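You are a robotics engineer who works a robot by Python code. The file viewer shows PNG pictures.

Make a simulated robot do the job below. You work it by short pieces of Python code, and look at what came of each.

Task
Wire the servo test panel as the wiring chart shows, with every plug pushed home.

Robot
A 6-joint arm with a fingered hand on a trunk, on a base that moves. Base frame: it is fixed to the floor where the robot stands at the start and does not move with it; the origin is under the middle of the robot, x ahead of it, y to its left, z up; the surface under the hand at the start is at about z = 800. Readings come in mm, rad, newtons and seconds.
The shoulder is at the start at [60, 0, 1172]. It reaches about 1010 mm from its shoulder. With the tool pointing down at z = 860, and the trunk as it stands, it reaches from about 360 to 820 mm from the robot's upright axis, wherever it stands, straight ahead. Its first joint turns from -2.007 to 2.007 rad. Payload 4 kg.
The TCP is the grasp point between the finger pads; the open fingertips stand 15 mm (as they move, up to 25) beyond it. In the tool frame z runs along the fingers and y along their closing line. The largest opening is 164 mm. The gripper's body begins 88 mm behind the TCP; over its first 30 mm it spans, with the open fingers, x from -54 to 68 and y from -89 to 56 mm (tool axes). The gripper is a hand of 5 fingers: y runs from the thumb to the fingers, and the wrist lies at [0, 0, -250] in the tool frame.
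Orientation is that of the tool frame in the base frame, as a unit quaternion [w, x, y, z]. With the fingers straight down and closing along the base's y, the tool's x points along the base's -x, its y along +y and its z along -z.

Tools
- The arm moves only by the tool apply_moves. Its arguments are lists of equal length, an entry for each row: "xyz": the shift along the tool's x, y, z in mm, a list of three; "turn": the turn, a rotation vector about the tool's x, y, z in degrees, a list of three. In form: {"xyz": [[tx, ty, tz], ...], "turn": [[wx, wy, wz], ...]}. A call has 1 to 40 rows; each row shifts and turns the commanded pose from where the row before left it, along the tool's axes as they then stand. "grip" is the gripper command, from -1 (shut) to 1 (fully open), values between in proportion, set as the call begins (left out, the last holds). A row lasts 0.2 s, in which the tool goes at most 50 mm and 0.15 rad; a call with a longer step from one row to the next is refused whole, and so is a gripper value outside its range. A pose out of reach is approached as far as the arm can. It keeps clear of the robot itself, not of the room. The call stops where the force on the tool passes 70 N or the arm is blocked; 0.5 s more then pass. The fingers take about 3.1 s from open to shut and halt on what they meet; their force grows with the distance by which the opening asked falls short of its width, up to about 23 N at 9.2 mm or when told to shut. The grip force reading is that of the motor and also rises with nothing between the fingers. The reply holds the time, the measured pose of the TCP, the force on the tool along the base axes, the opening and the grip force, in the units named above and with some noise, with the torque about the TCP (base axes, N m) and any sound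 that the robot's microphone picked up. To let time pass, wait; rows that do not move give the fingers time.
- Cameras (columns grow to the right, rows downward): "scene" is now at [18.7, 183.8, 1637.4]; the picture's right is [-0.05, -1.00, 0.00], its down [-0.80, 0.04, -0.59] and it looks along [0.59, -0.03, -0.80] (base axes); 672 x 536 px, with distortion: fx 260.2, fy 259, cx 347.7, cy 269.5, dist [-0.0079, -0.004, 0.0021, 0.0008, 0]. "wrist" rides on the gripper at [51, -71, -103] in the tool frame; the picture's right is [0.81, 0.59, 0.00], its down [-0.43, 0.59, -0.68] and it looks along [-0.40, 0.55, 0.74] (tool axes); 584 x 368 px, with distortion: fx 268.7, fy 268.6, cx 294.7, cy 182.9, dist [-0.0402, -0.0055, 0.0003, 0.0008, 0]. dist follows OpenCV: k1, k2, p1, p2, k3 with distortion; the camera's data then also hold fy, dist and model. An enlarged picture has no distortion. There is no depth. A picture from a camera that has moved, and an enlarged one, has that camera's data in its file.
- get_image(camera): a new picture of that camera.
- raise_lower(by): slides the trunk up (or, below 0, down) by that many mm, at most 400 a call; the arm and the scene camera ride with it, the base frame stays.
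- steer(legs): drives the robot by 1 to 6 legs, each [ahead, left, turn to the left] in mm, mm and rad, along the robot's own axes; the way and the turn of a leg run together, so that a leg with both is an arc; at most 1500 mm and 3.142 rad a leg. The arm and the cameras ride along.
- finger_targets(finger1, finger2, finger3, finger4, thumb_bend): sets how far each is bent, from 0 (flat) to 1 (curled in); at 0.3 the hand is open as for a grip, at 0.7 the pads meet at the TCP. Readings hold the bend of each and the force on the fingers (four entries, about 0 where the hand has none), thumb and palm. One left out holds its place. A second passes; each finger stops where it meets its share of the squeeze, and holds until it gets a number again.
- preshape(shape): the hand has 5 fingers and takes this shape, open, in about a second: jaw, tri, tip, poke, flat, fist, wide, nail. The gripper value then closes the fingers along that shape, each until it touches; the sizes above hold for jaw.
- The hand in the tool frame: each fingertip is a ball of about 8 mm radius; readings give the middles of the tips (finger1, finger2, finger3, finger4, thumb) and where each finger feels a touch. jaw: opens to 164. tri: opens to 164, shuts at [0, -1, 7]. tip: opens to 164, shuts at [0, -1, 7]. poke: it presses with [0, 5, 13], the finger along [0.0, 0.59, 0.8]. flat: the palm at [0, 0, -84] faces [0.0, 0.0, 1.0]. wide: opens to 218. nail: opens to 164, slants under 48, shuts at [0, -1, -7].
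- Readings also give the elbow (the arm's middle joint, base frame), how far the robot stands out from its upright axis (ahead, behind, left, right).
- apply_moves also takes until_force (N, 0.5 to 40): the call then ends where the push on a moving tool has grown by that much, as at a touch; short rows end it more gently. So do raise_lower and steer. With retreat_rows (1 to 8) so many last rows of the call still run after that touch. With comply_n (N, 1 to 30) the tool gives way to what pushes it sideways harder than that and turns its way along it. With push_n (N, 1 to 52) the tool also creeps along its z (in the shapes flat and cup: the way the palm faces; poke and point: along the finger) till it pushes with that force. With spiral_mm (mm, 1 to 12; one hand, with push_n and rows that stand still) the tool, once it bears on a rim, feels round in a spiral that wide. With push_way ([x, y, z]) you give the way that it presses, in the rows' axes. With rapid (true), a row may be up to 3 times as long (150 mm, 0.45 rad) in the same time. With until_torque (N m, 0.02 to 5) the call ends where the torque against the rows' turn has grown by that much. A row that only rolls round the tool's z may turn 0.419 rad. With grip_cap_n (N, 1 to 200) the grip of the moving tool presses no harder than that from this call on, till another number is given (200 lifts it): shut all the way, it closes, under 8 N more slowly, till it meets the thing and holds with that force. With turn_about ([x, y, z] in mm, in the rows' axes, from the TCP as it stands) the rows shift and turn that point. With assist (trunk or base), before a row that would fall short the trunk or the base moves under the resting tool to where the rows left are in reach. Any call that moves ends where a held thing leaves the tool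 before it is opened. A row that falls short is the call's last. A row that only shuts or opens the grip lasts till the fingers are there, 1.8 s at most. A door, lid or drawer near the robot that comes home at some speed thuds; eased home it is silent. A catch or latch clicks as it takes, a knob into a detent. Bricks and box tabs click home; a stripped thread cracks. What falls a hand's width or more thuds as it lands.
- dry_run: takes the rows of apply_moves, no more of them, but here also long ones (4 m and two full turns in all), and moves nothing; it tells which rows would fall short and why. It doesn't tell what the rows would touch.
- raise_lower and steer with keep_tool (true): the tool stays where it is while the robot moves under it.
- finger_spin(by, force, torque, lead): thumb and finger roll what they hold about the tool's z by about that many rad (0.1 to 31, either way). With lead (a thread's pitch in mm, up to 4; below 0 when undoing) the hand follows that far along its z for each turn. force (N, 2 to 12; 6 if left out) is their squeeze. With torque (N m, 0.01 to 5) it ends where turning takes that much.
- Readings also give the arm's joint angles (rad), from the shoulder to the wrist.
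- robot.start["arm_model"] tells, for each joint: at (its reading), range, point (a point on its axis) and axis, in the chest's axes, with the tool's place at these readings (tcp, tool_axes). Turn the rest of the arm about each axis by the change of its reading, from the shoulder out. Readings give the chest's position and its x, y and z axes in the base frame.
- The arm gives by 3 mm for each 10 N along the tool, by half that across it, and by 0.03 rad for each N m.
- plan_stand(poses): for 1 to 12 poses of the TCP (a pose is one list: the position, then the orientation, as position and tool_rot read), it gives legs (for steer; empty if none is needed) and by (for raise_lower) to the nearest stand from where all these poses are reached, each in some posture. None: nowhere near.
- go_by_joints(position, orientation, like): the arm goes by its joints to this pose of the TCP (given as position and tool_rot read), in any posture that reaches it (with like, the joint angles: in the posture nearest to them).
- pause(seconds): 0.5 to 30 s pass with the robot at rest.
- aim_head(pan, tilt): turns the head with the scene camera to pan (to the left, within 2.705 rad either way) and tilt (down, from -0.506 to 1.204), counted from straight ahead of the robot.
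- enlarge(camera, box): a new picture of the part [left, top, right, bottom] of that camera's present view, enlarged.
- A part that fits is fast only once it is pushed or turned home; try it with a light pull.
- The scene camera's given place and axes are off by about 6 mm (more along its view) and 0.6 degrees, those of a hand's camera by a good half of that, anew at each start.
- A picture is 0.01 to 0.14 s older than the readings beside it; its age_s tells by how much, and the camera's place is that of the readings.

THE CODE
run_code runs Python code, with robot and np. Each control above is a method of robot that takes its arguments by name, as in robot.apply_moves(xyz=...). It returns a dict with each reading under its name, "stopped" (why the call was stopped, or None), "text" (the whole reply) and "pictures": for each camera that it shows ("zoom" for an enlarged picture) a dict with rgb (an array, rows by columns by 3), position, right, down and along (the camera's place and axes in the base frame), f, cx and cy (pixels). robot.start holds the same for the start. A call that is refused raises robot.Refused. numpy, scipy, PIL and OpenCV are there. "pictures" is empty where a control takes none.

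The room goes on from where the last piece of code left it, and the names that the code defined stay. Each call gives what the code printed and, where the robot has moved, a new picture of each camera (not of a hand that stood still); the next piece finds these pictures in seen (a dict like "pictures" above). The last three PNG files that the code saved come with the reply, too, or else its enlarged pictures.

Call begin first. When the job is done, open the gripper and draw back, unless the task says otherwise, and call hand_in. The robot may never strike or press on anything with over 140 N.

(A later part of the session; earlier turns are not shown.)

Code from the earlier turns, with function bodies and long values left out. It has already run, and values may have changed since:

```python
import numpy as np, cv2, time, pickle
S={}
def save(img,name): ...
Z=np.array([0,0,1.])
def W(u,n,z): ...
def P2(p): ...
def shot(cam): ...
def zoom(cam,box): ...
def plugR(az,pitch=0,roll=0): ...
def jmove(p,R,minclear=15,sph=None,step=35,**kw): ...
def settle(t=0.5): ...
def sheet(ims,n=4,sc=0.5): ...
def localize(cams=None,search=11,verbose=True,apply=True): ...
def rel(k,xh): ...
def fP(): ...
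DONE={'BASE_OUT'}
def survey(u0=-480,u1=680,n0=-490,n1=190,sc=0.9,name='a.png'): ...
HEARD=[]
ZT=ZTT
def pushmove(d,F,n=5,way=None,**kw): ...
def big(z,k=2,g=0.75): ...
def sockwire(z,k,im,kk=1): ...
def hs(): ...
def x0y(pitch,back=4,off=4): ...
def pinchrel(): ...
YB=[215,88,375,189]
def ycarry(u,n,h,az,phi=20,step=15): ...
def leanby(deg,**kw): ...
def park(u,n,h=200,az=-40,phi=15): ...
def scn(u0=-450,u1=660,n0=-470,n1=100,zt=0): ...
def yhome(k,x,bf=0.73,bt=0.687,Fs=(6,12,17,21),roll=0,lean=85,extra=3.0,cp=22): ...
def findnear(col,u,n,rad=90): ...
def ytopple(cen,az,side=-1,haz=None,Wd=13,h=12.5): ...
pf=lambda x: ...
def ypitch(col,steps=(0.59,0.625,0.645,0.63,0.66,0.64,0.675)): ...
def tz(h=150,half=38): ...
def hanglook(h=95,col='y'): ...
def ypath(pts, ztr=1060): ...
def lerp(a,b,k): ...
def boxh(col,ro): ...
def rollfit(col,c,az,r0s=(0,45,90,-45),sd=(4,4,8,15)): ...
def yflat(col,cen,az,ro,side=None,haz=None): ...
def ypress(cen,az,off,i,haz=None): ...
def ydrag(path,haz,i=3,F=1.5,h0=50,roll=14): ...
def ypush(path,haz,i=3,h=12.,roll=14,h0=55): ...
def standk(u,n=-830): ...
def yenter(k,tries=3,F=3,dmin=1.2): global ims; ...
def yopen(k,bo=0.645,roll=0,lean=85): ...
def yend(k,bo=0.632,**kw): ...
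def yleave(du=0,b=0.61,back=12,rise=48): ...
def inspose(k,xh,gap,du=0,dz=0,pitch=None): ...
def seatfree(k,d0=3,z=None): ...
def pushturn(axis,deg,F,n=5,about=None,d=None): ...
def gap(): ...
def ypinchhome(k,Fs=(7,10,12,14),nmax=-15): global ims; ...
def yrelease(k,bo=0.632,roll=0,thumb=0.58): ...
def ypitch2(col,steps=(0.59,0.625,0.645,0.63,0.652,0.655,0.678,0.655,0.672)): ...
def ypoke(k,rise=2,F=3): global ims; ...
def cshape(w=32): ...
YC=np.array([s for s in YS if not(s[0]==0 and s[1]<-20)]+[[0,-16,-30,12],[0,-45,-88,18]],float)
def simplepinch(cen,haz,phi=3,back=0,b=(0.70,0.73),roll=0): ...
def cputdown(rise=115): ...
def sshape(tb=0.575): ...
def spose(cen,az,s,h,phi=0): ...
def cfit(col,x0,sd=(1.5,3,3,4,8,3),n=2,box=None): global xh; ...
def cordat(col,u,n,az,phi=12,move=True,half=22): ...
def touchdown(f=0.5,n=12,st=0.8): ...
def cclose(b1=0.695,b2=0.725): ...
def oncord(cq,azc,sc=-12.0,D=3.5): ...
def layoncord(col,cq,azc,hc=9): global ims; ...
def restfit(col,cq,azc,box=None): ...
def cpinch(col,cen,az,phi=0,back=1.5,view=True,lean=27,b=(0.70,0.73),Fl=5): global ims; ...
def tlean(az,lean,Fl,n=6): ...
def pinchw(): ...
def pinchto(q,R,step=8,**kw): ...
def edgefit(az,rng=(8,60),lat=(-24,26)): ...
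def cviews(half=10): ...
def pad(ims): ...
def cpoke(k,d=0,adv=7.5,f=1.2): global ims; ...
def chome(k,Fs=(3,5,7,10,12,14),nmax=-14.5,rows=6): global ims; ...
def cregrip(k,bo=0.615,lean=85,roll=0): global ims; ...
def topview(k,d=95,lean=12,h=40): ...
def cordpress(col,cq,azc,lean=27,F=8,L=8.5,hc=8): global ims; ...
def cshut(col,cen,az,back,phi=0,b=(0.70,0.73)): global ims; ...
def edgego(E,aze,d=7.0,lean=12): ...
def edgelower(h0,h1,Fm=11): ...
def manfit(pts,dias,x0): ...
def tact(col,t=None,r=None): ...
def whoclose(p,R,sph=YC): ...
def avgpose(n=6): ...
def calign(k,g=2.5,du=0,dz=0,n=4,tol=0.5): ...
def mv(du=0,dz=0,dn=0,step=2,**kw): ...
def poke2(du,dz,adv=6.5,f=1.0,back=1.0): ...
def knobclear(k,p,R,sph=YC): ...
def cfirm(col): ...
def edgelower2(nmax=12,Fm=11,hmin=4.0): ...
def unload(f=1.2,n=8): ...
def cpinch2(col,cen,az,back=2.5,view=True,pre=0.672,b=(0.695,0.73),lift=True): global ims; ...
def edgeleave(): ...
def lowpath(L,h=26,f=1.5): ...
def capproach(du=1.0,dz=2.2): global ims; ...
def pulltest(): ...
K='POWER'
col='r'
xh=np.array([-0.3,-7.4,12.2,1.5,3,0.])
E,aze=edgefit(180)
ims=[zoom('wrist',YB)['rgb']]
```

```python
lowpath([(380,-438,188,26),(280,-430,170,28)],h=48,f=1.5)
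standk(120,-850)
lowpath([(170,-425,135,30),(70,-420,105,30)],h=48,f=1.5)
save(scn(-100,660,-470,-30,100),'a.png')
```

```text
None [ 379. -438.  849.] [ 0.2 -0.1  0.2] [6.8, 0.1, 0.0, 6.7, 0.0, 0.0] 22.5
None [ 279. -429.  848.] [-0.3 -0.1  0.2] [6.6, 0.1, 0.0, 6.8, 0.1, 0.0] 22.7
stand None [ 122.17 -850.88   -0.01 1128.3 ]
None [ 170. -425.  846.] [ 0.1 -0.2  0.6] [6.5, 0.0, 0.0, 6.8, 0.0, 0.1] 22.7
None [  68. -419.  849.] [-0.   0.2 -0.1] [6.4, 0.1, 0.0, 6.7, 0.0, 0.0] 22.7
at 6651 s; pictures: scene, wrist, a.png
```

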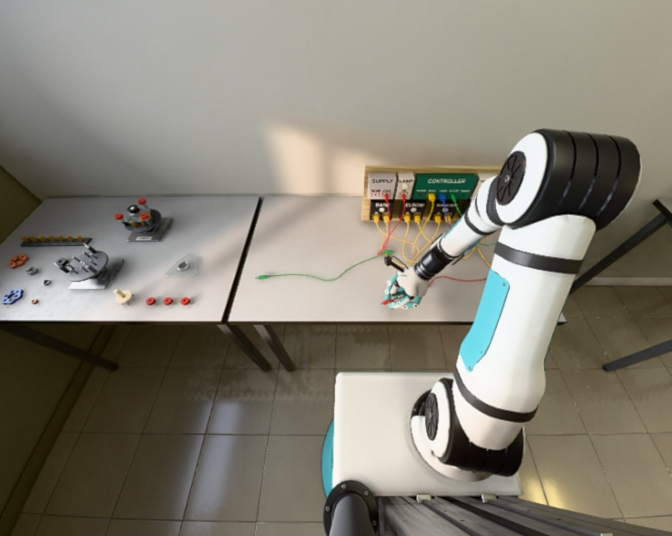

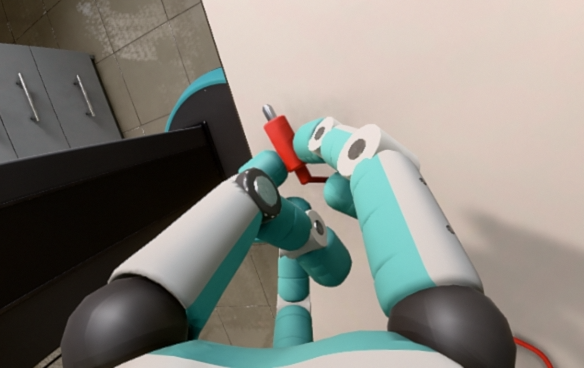

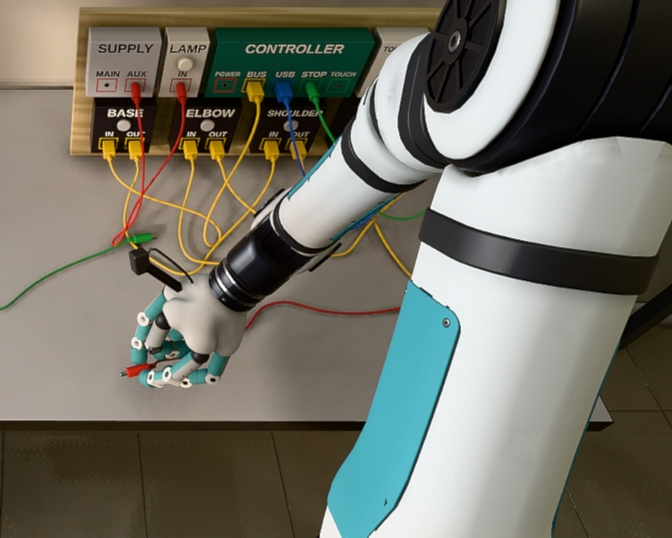

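```python
lowpath([(10,-415,100,30)],h=60,f=1.5)
standk(-55,-830)
ycarry(40,-380,130,70,phi=30,step=12); print(gap())
save(scn(0,660,-470,-30,100),'a.png')
```

```text
None [  10. -416.  860.] [-0.1 -0.2  0.2] [6.3, 0.0, 0.0, 6.6, 0.0, 0.1] 22.7
stand None [ -51.96 -828.12    0.01 1129.3 ]
carry [  41. -380.  930.] [ 0.1 -0.2 -0. ] [5.9, 0.0, 0.0, 6.7, 0.1, 0.0] [0.552, 0.293, 0.0, 2.236, 0.707, 0.859, 0.84]
22.7
at 6664 s; pictures: scene, wrist, a.png
```

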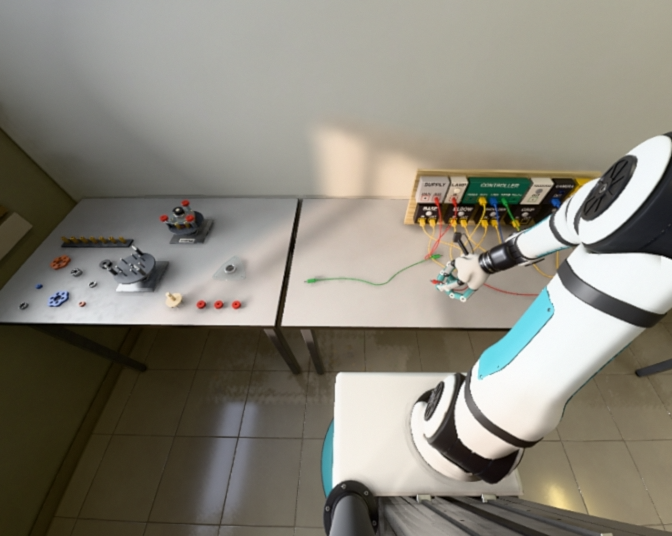

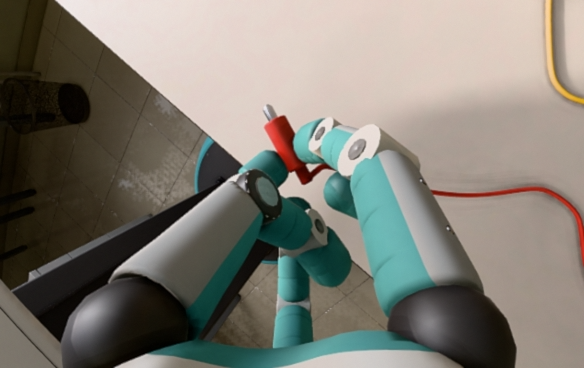

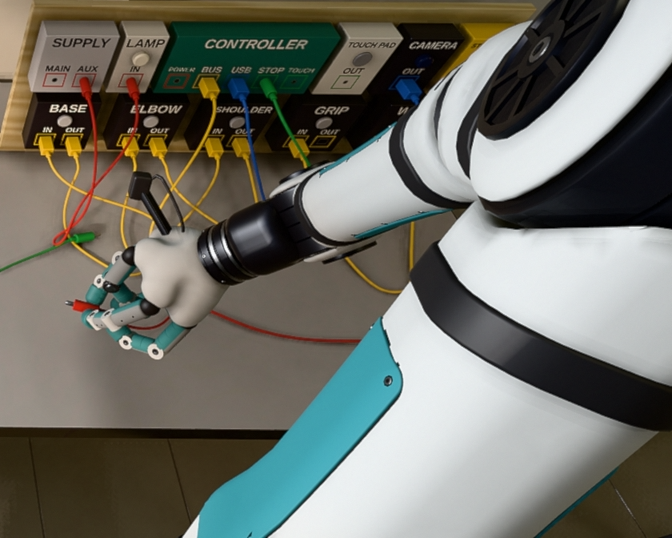

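```python
S['np']=0; S['roll']=-10; S['dzs']=0
ycarry(130,-300,165,42,phi=30,step=12); print(gap())
ycarry(190,-205,175,15,phi=30,step=12); print(gap())
ims=[cfit(col,xh,sd=(1.5,2,2,4,6,3),box=YB,n=2)]
p,R=inspose(K,xh,45); jmove(p,R,sph=YC,step=8,minclear=5); settle(0.6); print(S['r']['joint angles'],gap())
try: localize()
except Exception as e: print(e)
ims.append(cfit(col,xh,sd=(1.5,2,2,4,6,3),box=YB,n=2)); print(rel(K,xh)); ims.append(zoom('wrist',[270,130,420,225])['rgb'])
c=shot('wrist'); im=big(c,1)
for k in ['POWER','BUS','LAMP']: im=sockwire(c,k,im,1)
ims.append(im); sheet(ims,2,1)
```

```text
carry [ 130. -298.  964.] [ 0.2 -0.1 -0.5] [6.1, 0.1, 0.1, 6.7, 0.1, 0.0] [0.618, 0.342, 0.0, 2.042, 0.757, 0.784, 1.234]
22.7
carry [ 190. -205.  975.] [-0.3  0.2  0.2] [6.0, 0.0, 0.0, 6.7, 0.0, 0.1] [0.564, 0.456, 0.0, 1.829, 0.712, 0.606, 1.773]
22.7
xh [ 0.7 -7.5 14.6 -1.9 29.5 -0. ] -29.7 [[-8.0, -11.2, 3.9], [-33.6, -14.5, 6.9], [-34.9, 13.1, 5.6], [-9.1, 11.5, 3.5], [-58.5, -1.7, 30.8]]
[0.398, 0.572, 0.0, 1.642, 0.154, 0.394, 2.548] 22.7
loc ['POWER'] du,dn,dz,dth [ 0.465 -0.395 -0.001  0.   ] sd [0.3  0.43 0.7 ] res 0.0
xh [ 0.8 -7.3 14.8 -2.2 29.4 -0. ] -34.5 [[-7.9, -11.1, 4.2], [-33.5, -14.5, 7.3], [-34.9, 13.1, 6.0], [-9.2, 11.5, 3.9], [-58.4, -1.8, 31.3]]
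[  0.59  -1.98 -45.76]
at 6677 s; pictures: scene, wrist, a.png
```

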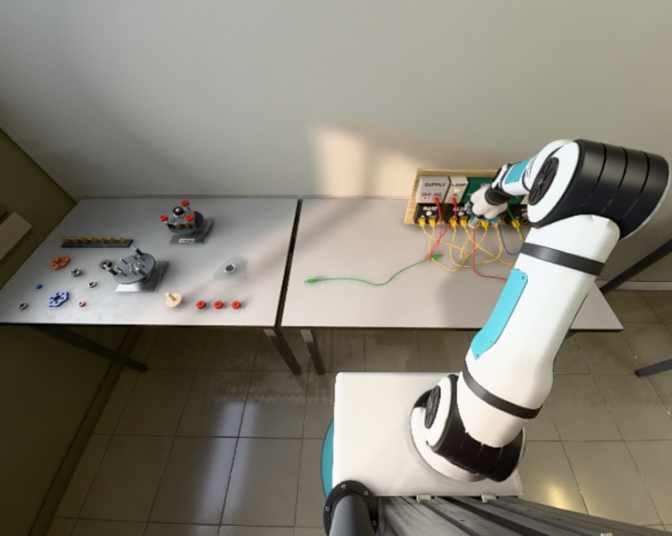

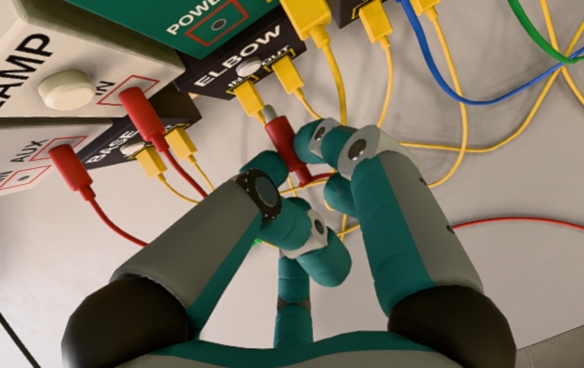

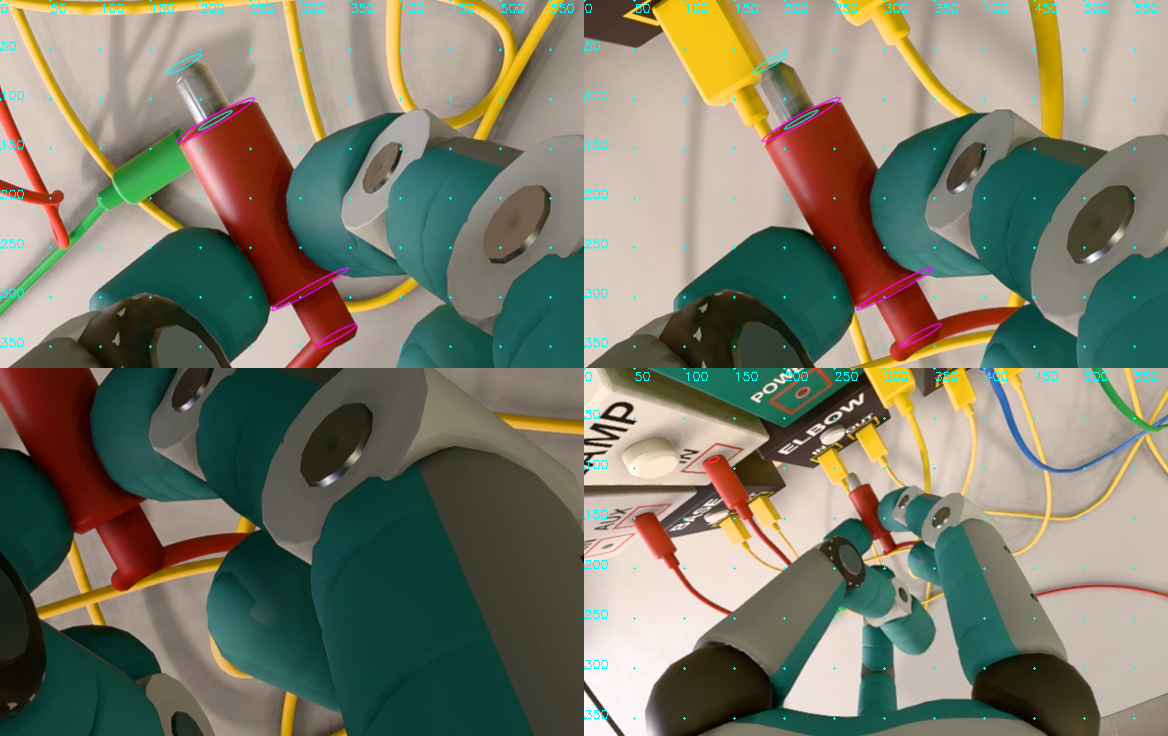

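```python
print(hs()); capproach(du=0.2,dz=0.8); print(pinchrel()); whoclose(S['p'],S['R']); sheet(pad(ims),2,1)
```

```text
b[0.68, 0.68, 0.68, 0.68, 1.0] f[5.8, 0.1, 0.0, 6.5, 0.1] tips[[11.6, -2.1, 7.1], [14.0, 18.8, -8.2], [-13.6, 19.7, -7.3], [-11.1, -1.6, 7.2], [0.4, 28.2, -41.1]] touch[[-4.5, 1.7, 2.2], None, None, [6.1, -0.8, 0.8], None]
[ 0.1 -0.1 -0. ] 22.7
hole apparent 3.1,6.8 score 81,123 -> du 1.7 dn 1.8 dz 0.1
hole apparent 0.2,0.9 score 109,113 -> du 0.0 dn 0.2 dz 0.0
xh [ 0.8 -7.5 14.6 -2.4 28.7 -0. ] -33.7 [[-7.8, -11.1, 4.0], [-33.4, -14.6, 7.4], [-34.9, 13.0, 6.2], [-9.1, 11.5, 3.6], [-57.9, -2.0, 31.7]]
[ -0.38   0.57 -14.83]
hole apparent -1.7,-5.8 score 76,89 -> du -0.6 dn -1.4 dz -0.1
[-0.93  2.07 -8.9 ]
hole apparent -1.3,-4.7 score 74,88 -> du -0.4 dn -1.0 dz -0.0
[-0.23  1.81 -5.12] [-0.1 -0.1 -0. ]
[ -1.1 -36.7   5.1]
   [20. -7.  6.  9.] [219. -67. 981.] 23.0
   [-20.  -7.   6.   9.] [180. -68. 975.] 24.5
   [  0. -16. -30.  12.] [ 194.  -78. 1013.] 30.6
   [  0. -45. -88.  18.] [ 183.  -81. 1077.] 31.0
at 6687 s; pictures: scene, wrist, a.png
```

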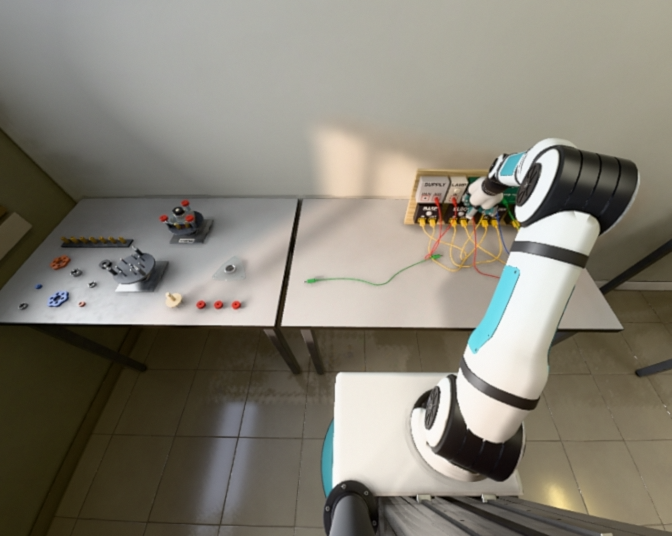

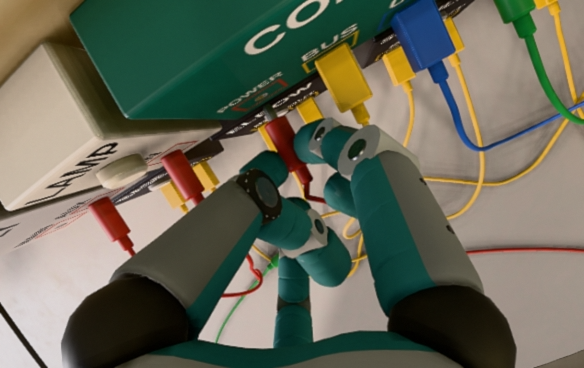

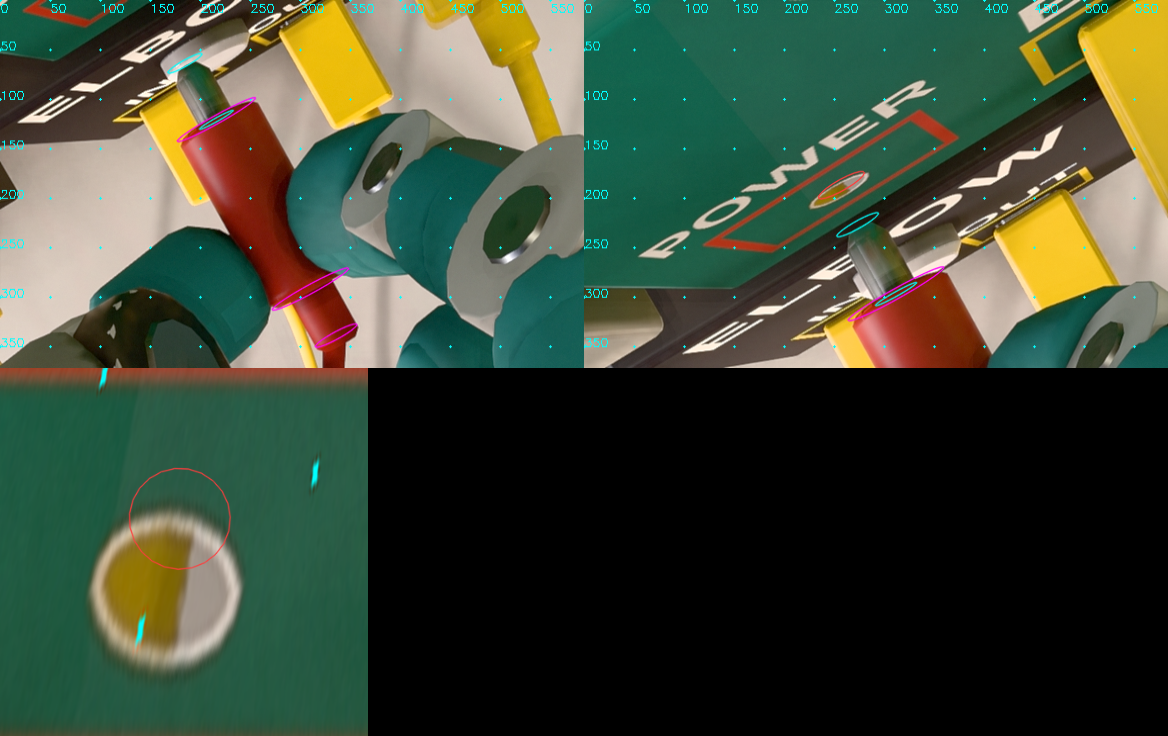

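```python
ims=[]; poke2(-0.2,-0.6,back=-1.5,adv=8); print(pinchrel()); sheet(ims,1,1)
```

```text
poke True [ 0.05  0.87 -3.64] [0.25 1.57 1.28] [ 0.2  0.4 -0.2] [6.4, 0.0, 0.0, 6.7, 0.0, 0.0] 22.7
[ -0.6 -30.3   4.8]
at 6693 s; pictures: scene, wrist, a.png
```

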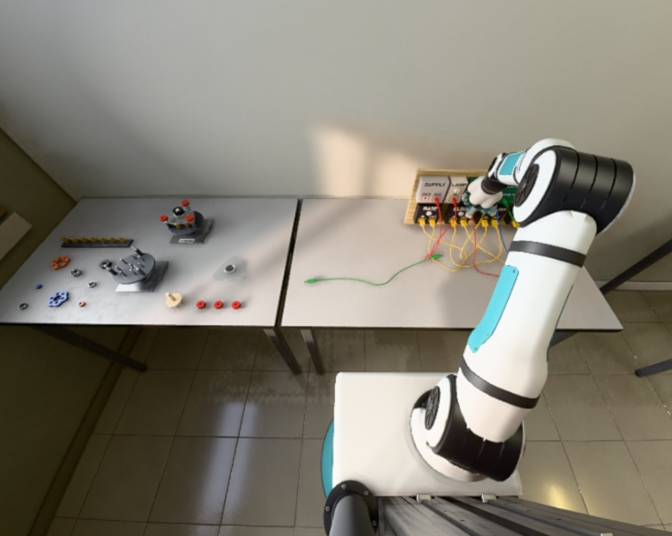

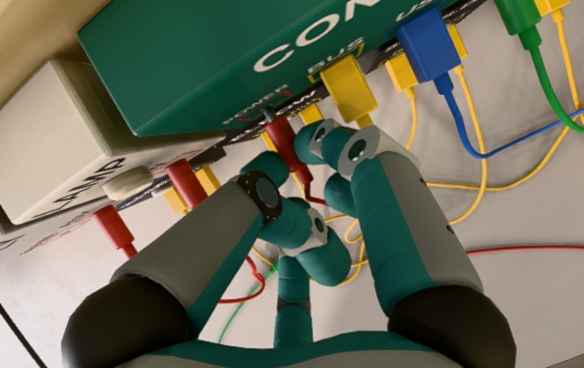

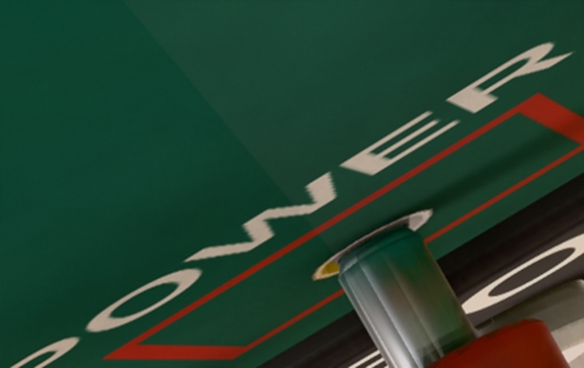

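```python
ims=[]; ok=chome(K,Fs=(2.5,4.5),nmax=-20)
pushmove(-Z*0.8,5,5); settle(0.5); print(pinchrel(),fP(),gap())
ok=chome(K,Fs=(6.5,8.5),nmax=-21); print(ok,hs()); whoclose(S['p'],S['R']); sheet(ims,2,1)
```

```text
2.5 [  0.9 -30.4   4.6] [ 0.4  0.4 -2.2] [6.6, 0.0, 0.1, 6.9, 0.0, 0.1] 23.3
4.5 [ -0.9 -29.5   5. ] [ 0.1  0.5 -3.1] [6.8, 0.0, 0.1, 7.0, 0.1, 0.0] 23.3
[  0.3 -28.2   4.1] [-0.3  0.7 -3.8] 23.0
6.5 [  0.3 -26.5   2.5] [-0.1  0.7 -5.4] [7.2, 0.0, 0.0, 7.6, 0.0, 0.0] 23.4
8.5 [ -0.9 -26.9   2.7] [-0.   1.  -7.1] [7.6, 0.0, 0.0, 7.8, 0.1, 0.0] 23.3
False b[0.69, 0.68, 0.68, 0.69, 1.0] f[7.6, 0.0, 0.0, 7.8, 0.1] tips[[12.4, 2.3, 6.1], [14.0, 18.8, -8.2], [-13.6, 19.7, -7.3], [-10.9, 2.2, 6.3], [0.4, 28.2, -41.1]] touch[[-5.3, 0.2, 2.6], None, None, [5.1, -0.1, 0.3], None]
   [20. -7.  6.  9.] [219. -53. 980.] 9.2
   [-20.  -7.   6.   9.] [180. -55. 973.] 10.7
   [  0. -16. -30.  12.] [ 194.  -64. 1012.] 16.8
   [  0. -45. -88.  18.] [ 183.  -67. 1076.] 17.7
at 6707 s; pictures: scene, wrist, a.png
```

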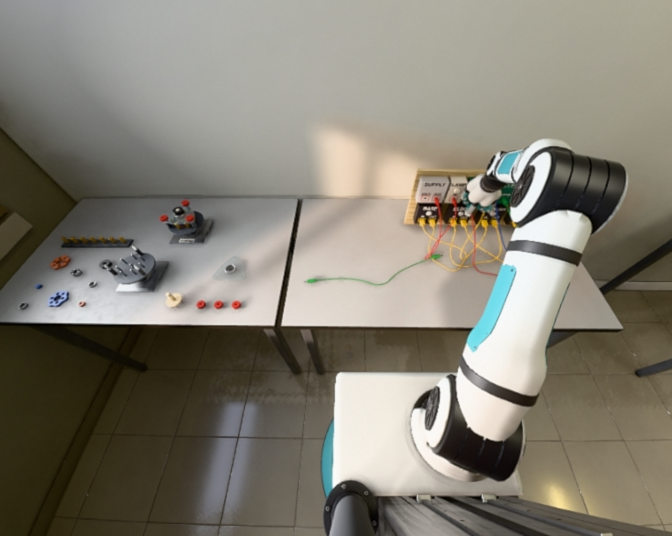

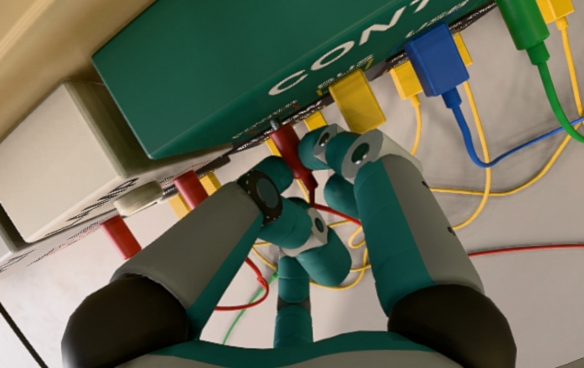

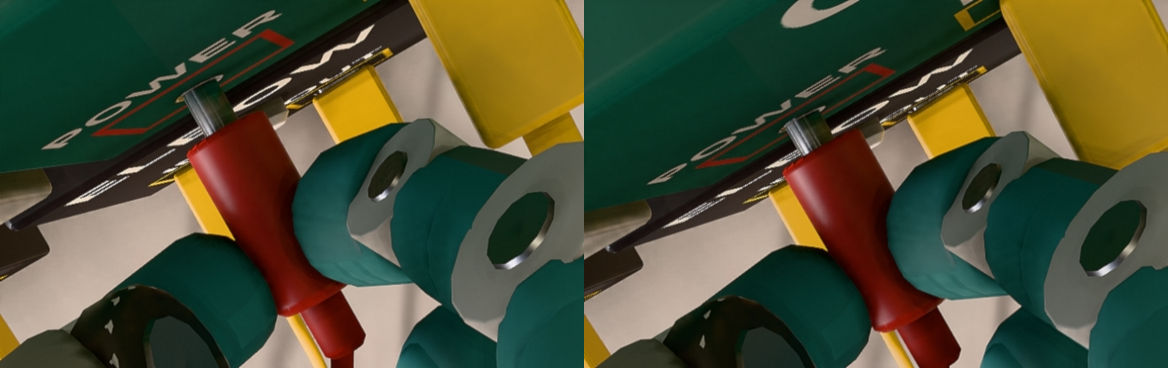

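```python
ims=[]; held=pulltest(); print(held)
if held:
    pushmove(-Z*0.3,7,6); settle(0.5); print(pinchrel(),fP()); S['deep']=False; S['roll']=0
    x=cregrip(K); print(x); ims.append(shot('wrist')['rgb'])
sheet(ims,2,1)
```

```text
[  0.4 -25.4   4.1] [ 0.1 -0.1 -1.4] 22.0
[  0.4 -25.6   4.1] [-0.3  0.3 -1.3] 22.0
[  0.1 -25.6   3.8] [ 0.1  0.4 -0. ] 22.2
[  1.3 -27.    4.4] [-0.7 -0.   1. ] 22.3
[  1.  -26.2   3.6] [-0.3  0.7 -3.3]
True
[  2.  -25.    2.7] [-0.   1.  -5.8]
open [0.1, 0.0, 0.0, 0.0, 0.0, 0.0] [ 0.3 -0.4  0.2]
None [  0.3 -38.9  -0.7] [-0.9  0.2 -0.2] [0.0, 0.0, 0.1, 0.1, 0.0, 0.0]
no frames
hole apparent -0.2,1.1 score 40,21 -> du -0.7 dn 1.3 dz 0.4
seat [4.8 1.7 3.  0.  0.1 0.5] -42.4 of 9.0
[4.82  1.675 2.983 0.001 0.095 0.475]
at 6738 s; pictures: scene, wrist, a.png
```

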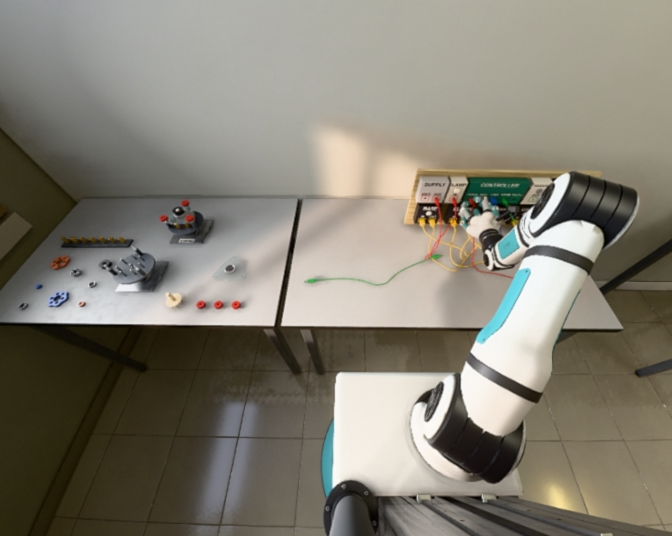

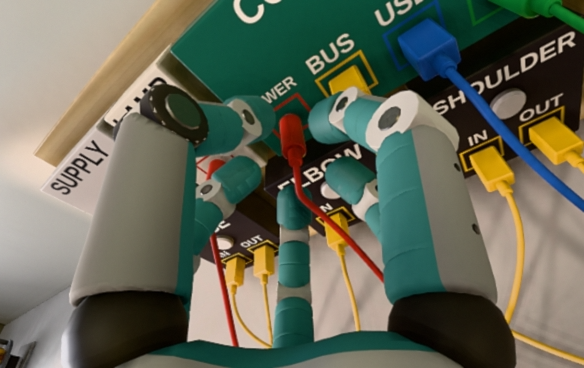

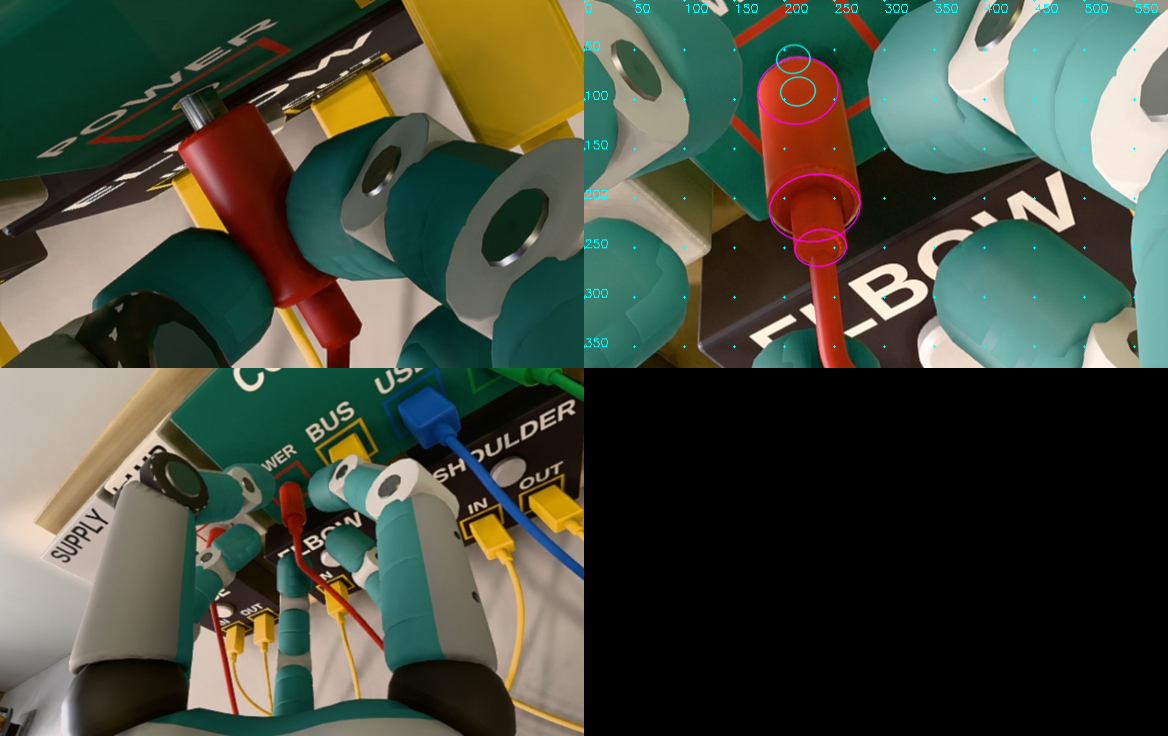

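```python
ims=[]; S['dzs']=-0.5; ok=yhome(K,x,extra=5.0,bt=0.70); print(ok,HEARD[-2:])
if ok:
    x=yopen(K); print(x); ims.append(shot('wrist')['rgb'])
sheet(ims,2,1)
```

```text
[  0.9 -38.4  -0.1]
b[0.69, 0.68, 0.69, 0.68, 0.7] f[0.0, 3.5, 5.7, 0.0, 11.7] tips[[10.0, -1.2, 6.8], [6.9, 9.2, 7.8], [-5.7, 8.0, 7.2], [-10.4, -2.3, 6.5], [-0.1, -9.8, 8.0]] touch[None, [-4.0, -4.4, -2.1], [0.3, -5.2, -0.5], None, [-1.3, 3.1, 1.0]] [-0.1  0.7 -1.4] [ 42. -30.  14.]
6 [-0.3  1.9 -7.3] [ 88.  10. -23.] [  0.1 -37.6  -0.6] [6.6, 3.9, 7.7, 0.0, 14.6, 0.0]
12 [  0.3   2.  -11.5] [105. -10.  26.] [  1.2 -35.5  -0.4] [7.4, 4.2, 8.6, 0.0, 15.2, 0.0]
HEARD 6748.2 snap
17 [ -0.4   2.5 -17.8] [44.  0. 24.] [  0.4 -31.8   1. ] [11.4, 5.5, 7.1, 8.3, 10.2, 0.0]
home [ -0.8   2.6 -13.9] [  0.3 -32.    1. ]
True [(6518.9, 'snap'), (6748.2, 'snap')]
open [0.0, 0.0, 0.0, 0.0, 0.0, 0.0] [ 0.3 -0.2  0.3]
hole apparent 1.7,1.9 score 64,50 -> du 0.9 dn 2.2 dz 0.6
seat [ 9.7 -1.   3.8  0.   0.3  0.8] -41.7 of 9.0
[ 9.697 -0.964  3.812  0.001  0.274  0.797]
at 6758 s; pictures: scene, wrist, a.png
```

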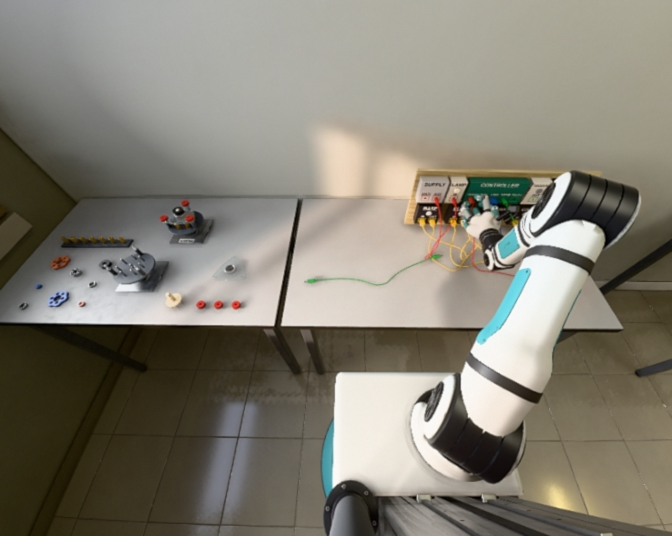

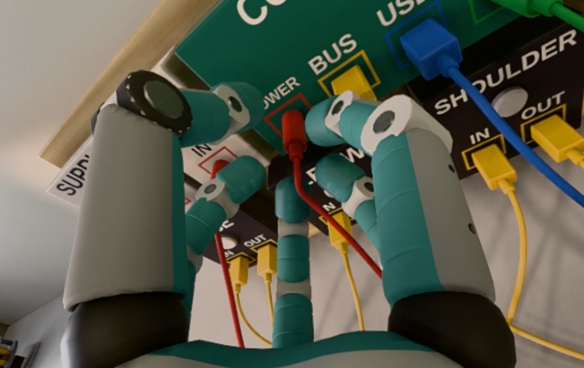

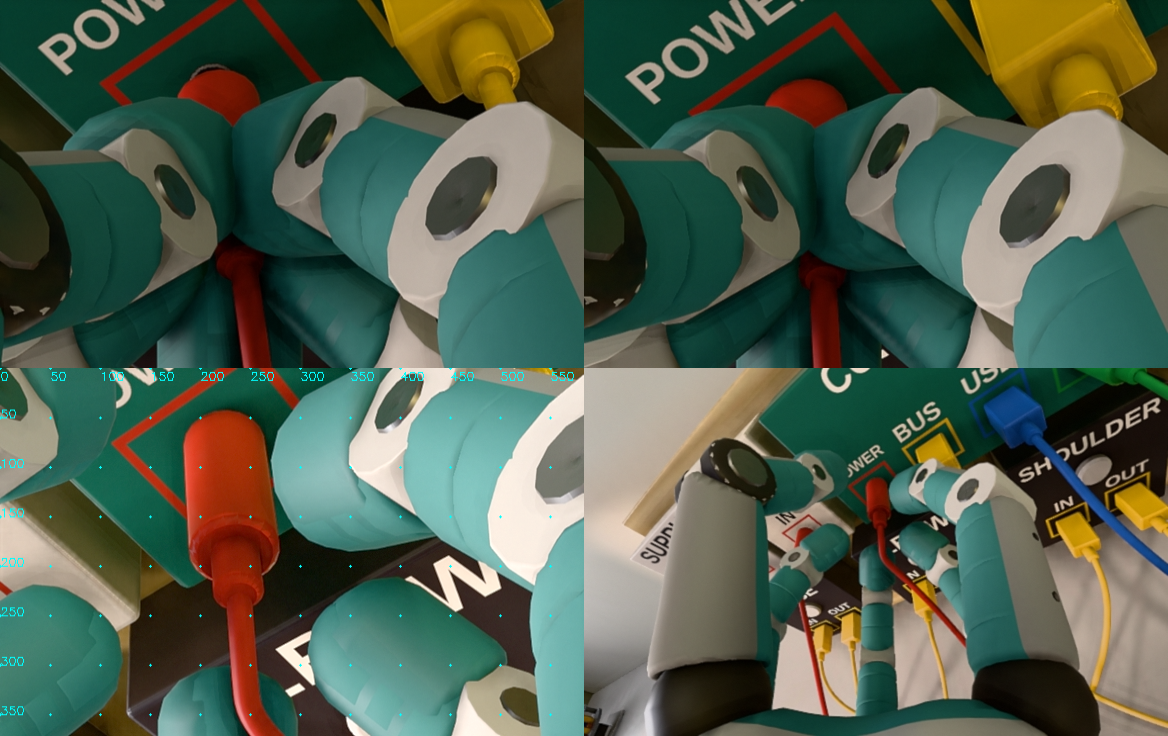

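```python
print(yleave(du=0))
park(250,-330,230,60,10); cshape(32)
park(300,-400,230,120,10)
standk(250,-840)
park(560,-380,260,180,10)
survey(-480,680,-490,-30,1.0,'b.png'); print(len(DONE))
```

```text
True
b[0.64, 0.67, 0.68, 0.64, 1.0] f[0.1, 0.1, 0.0, 0.2, 0.0] tips[[19.8, -6.9, 7.4], [14.4, 20.8, -7.1], [-13.2, 18.7, -6.8], [-18.9, -6.2, 6.1], [-0.1, 27.6, -40.7]] touch[None, None, None, None, None]
stand None [ 248.76 -846.8    -0.01 1128.6 ]
17
at 6797 s; pictures: scene, wrist, b.png
```

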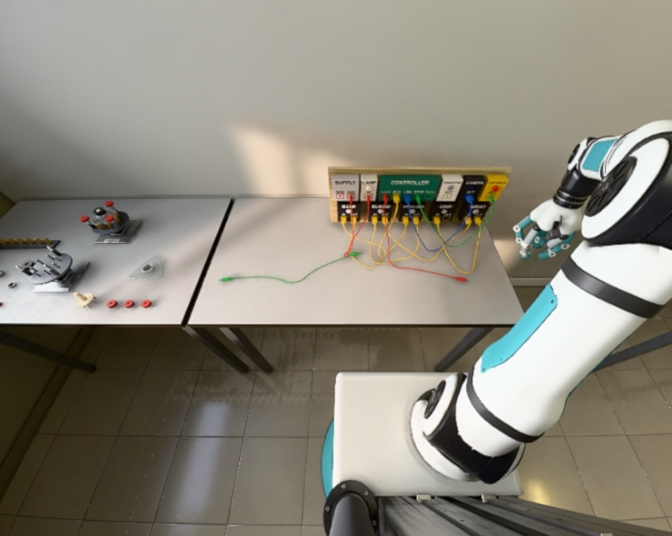

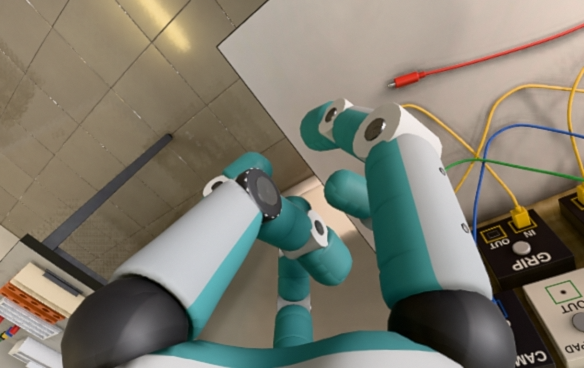

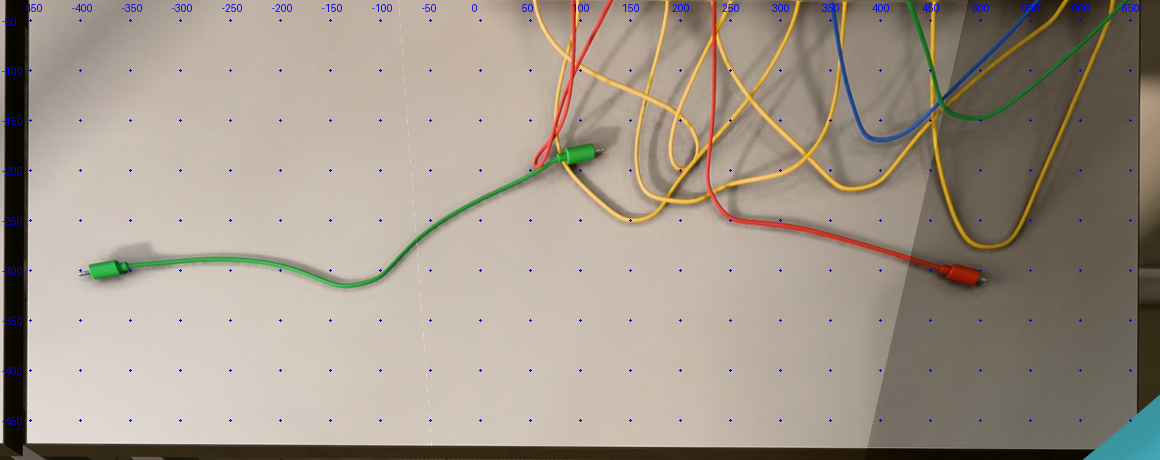

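```python
park(150,-380,220,160,10)
q,azc=cordat('g',-10,-234,150)
print(P2(q),azc); q2=P2(q)
ydrag([(q2[0],q2[1]),(q2[0]-40,q2[1]-35),(q2[0]-70,q2[1]-85),(q2[0]-85,q2[1]-135)],150,i=3,F=1.5,h0=70)
park(300,-400,230,180,10)
survey(-480,680,-490,-30,1.0,'b.png')
```

```text
cord [ -12.7 -228.1] normal az 207.5 width 3.6
[ -12.728 -228.135  799.7  ] 207.46493067003541
touch [20.7 31.3 24.6 12.6 59.7] [0.1 0.9 0.1]
at 6825 s; pictures: scene, wrist, b.png
```

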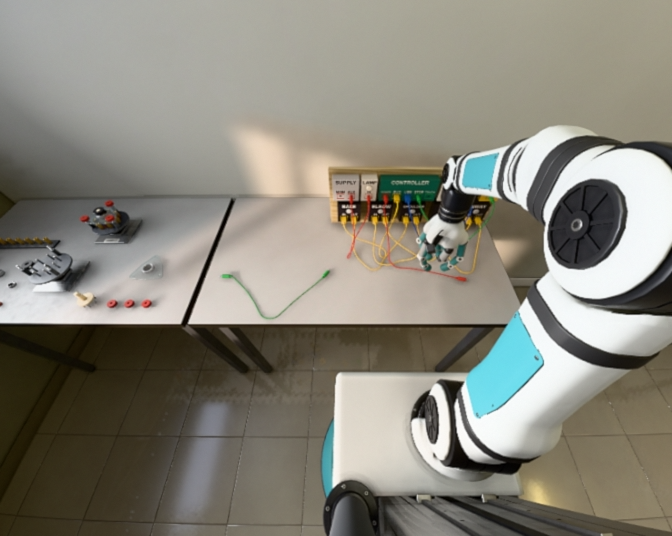

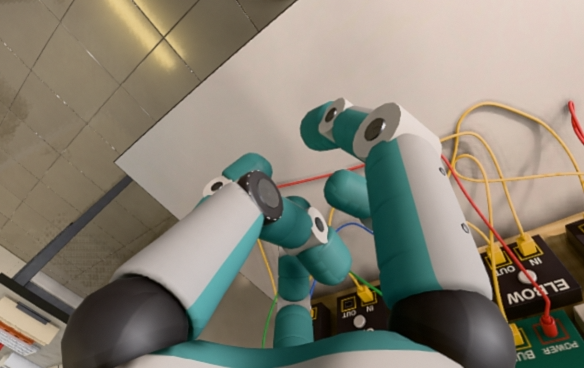

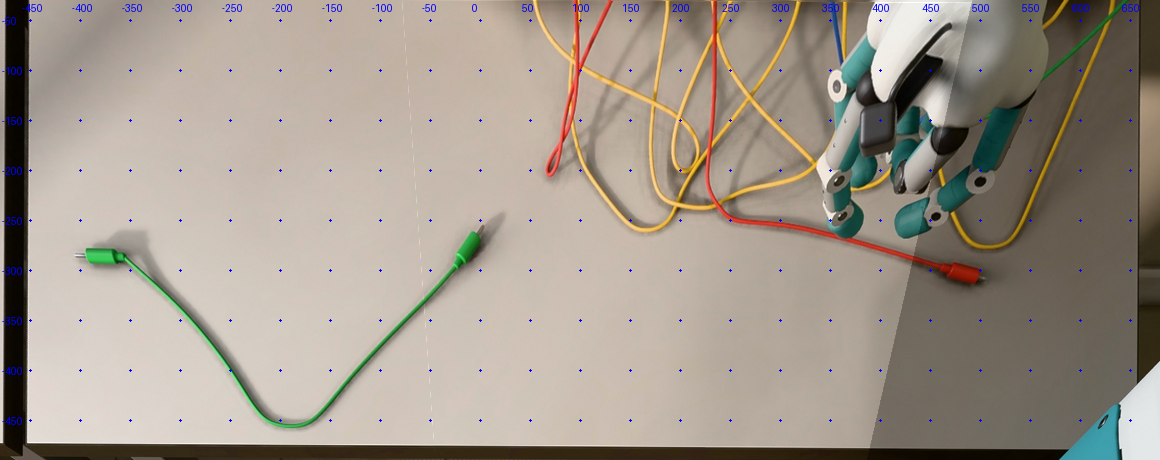

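```python
K='MAIN'; col='r'
park(470,-330,160,-110,10)
ims=[]; ok=cpinch2('r',W(476,-300,ZT+6.5),-106,back=1.5); print(ok); sheet(ims,2,1)
```

```text
table pose [ 476.  -299.2 -104.9] 4.0 [ 476.  -299.2 -104.6    0. ] -51.3
pre [[-2.8, -13.8, 13.8], [-4.3, 14.2, 13.8]]
down [[-3.4, -12.6, 9.8], [-3.4, 14.5, 9.8]] [2.2, 0.0, 0.1, 0.7, 0.1, 0.0] [ 0.   3.6 -1.1]
shut [[0.5, -9.2, 10.2], [-3.2, 12.9, 9.2]] [-0.1  4.2 -0.8] [5.9, 0.0, 0.1, 8.5, 0.0, 0.1] 22.1
shut [[-5.0, -11.0, 10.8], [-5.6, 12.2, 10.4]] [0.5 2.6 0.5] [7.2, 0.0, 0.1, 7.6, 0.1, 0.0] 23.2
b[0.68, 0.67, 0.68, 0.68, 1.0] f[6.4, 0.0, 0.1, 6.3, 0.0] tips[[11.1, -1.8, 6.7], [14.4, 20.8, -7.1], [-13.2, 18.7, -6.8], [-12.1, -1.1, 6.9], [-0.1, 27.6, -40.7]] touch[[-5.0, -0.3, 2.7], None, None, [4.9, -0.2, 2.9], None] 23.2
xh [-0.7 -4.3 10.5  1.8  4.4 -0. ] -21.0 [[-3.2, -11.7, 3.6], [-26.9, -14.3, 15.6], [-23.9, 13.2, 15.5], [-3.1, 11.5, 3.4], [-35.8, 0.5, 48.6]]
True
at 6855 s; pictures: scene, wrist, a.png
```

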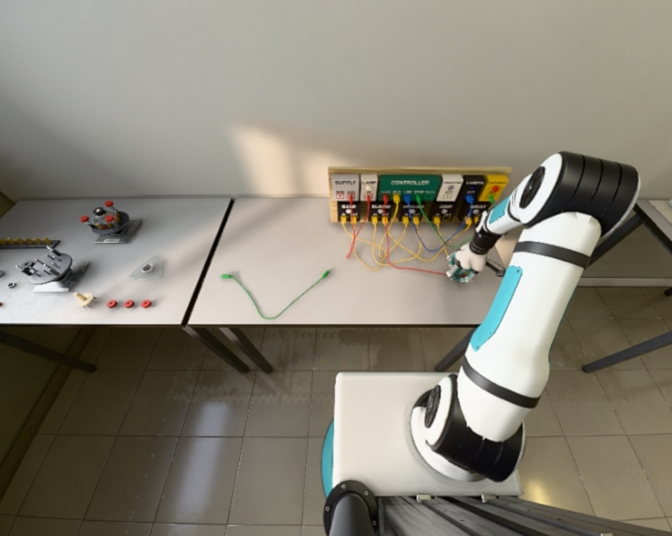

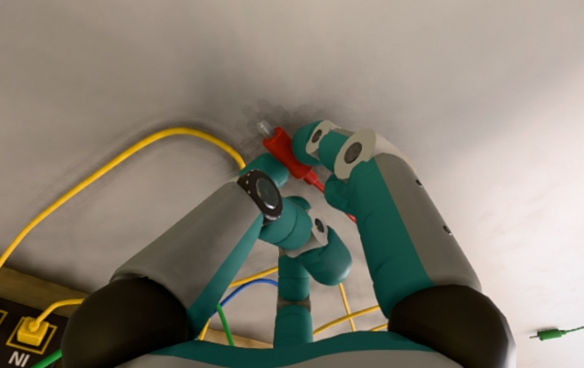

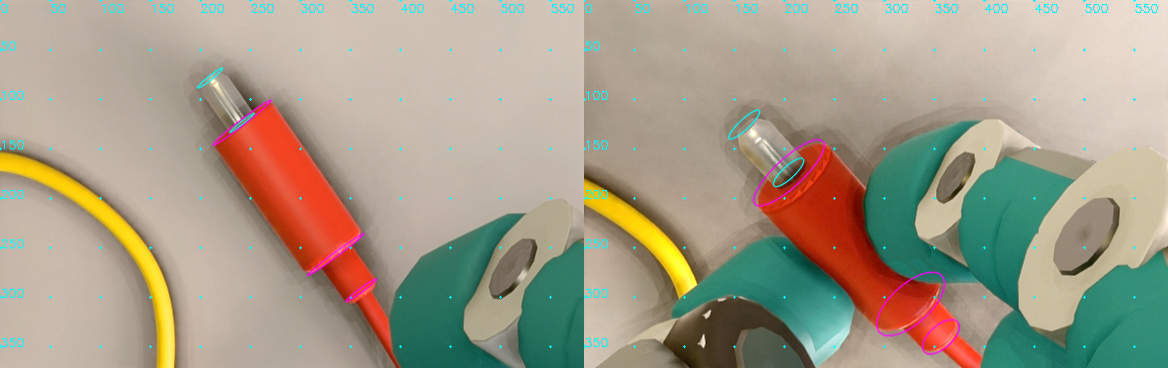

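```python
lowpath([(445,-355,-125,5),(375,-408,-150,9),(295,-435,-170,12),(255,-447,-180,14)],h=25,f=1.5)
E,aze=edgefit(180); ims=[S['ov'],cfit(col,xh,sd=(1.5,2,2,4,4,3),box=YB)]
edgego(E,aze,d=7.8,lean=15); edgelower2(10); ims.append(zoom('wrist',YB)['rgb']); print(hs())
ims.append(cfit(col,x0y(30,4,2.5),sd=(1.5,2,2,5,10,3),box=YB,n=2)); sheet(ims,2,1)
```

```text
None [ 446. -356.  826.] [ 0.2  0.1 -0.1] [6.3, 0.1, 0.0, 6.2, 0.0, 0.0] 23.2
None [ 374. -408.  824.] [ 0.4 -0.1 -0.1] [6.2, 0.0, 0.0, 6.2, 0.0, 0.1] 23.2
None [ 293. -435.  825.] [ 0.2 -0.4  0.1] [6.3, 0.1, 0.0, 6.2, 0.0, 0.0] 23.2
None [ 255. -447.  826.] [ 0.1 -0.4  0.1] [6.1, 0.0, 0.1, 6.2, 0.1, 0.0] 23.2
edge [ 254.9 -471.1  799.7] az 180.0 22 25
xh [-1.  -4.2 11.2  1.4  2.9 -0. ] -26.9 [[-2.9, -12.0, 4.4], [-26.3, -14.7, 17.0], [-23.5, 12.8, 16.8], [-3.1, 11.2, 4.2], [-34.5, -0.0, 50.2]]
at 6.9 13.7 [ 0.4 -0.1  0.1] 23.2
7.0 13.2 [-0.3  1.  -0.3] [6.7, 0.1, 0.0, 6.4] 23.2
8.5 12.2 [ 0.4  1.4 -0.4] [6.5, 0.0, 0.0, 7.0] 23.2
7.6 11.2 [-0.3  2.3 -0.4] [7.3, 0.0, 0.1, 7.0] 23.2
9.3 9.4 [ 0.3  3.4 -0.8] [7.2, 0.0, 0.1, 7.9] 21.9
8.3 9.3 [ 0.5  5.3 -0.9] [8.5, 0.1, 0.1, 8.1] 23.2
8.4 8.8 [-0.2  6.7 -0.9] [9.1, 0.1, 0.1, 8.4] 23.2
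10.1 8.3 [-0.7  7.1 -0.8] [9.3, 0.0, 0.0, 8.5] 23.2
9.6 6.7 [ 0.5  2.6 -0.6] [5.5, 0.1, 0.0, 5.7] 19.9
10.1 5.9 [ 1.   4.2 -1.9] [6.0, 0.0, 0.1, 7.2] 19.0
deep
b[0.69, 0.67, 0.68, 0.69, 1.0] f[6.0, 0.0, 0.1, 7.2, 0.0] tips[[9.6, -3.1, 7.3], [14.4, 20.8, -7.1], [-13.2, 18.7, -6.8], [-9.4, -2.4, 6.7], [-0.1, 27.6, -40.7]] touch[[-3.6, -1.4, -0.4], None, None, [3.5, 1.9, -0.1], None]
xh [-1.2 -3.7 13.8  5.3 28.4  0. ] -17.2 [[-4.6, -10.4, 5.4], [-32.7, -12.6, 6.7], [-28.2, 14.7, 7.5], [-3.7, 8.6, 5.6], [-53.3, 3.8, 33.0]]
at 6883 s; pictures: scene, wrist, a.png
```

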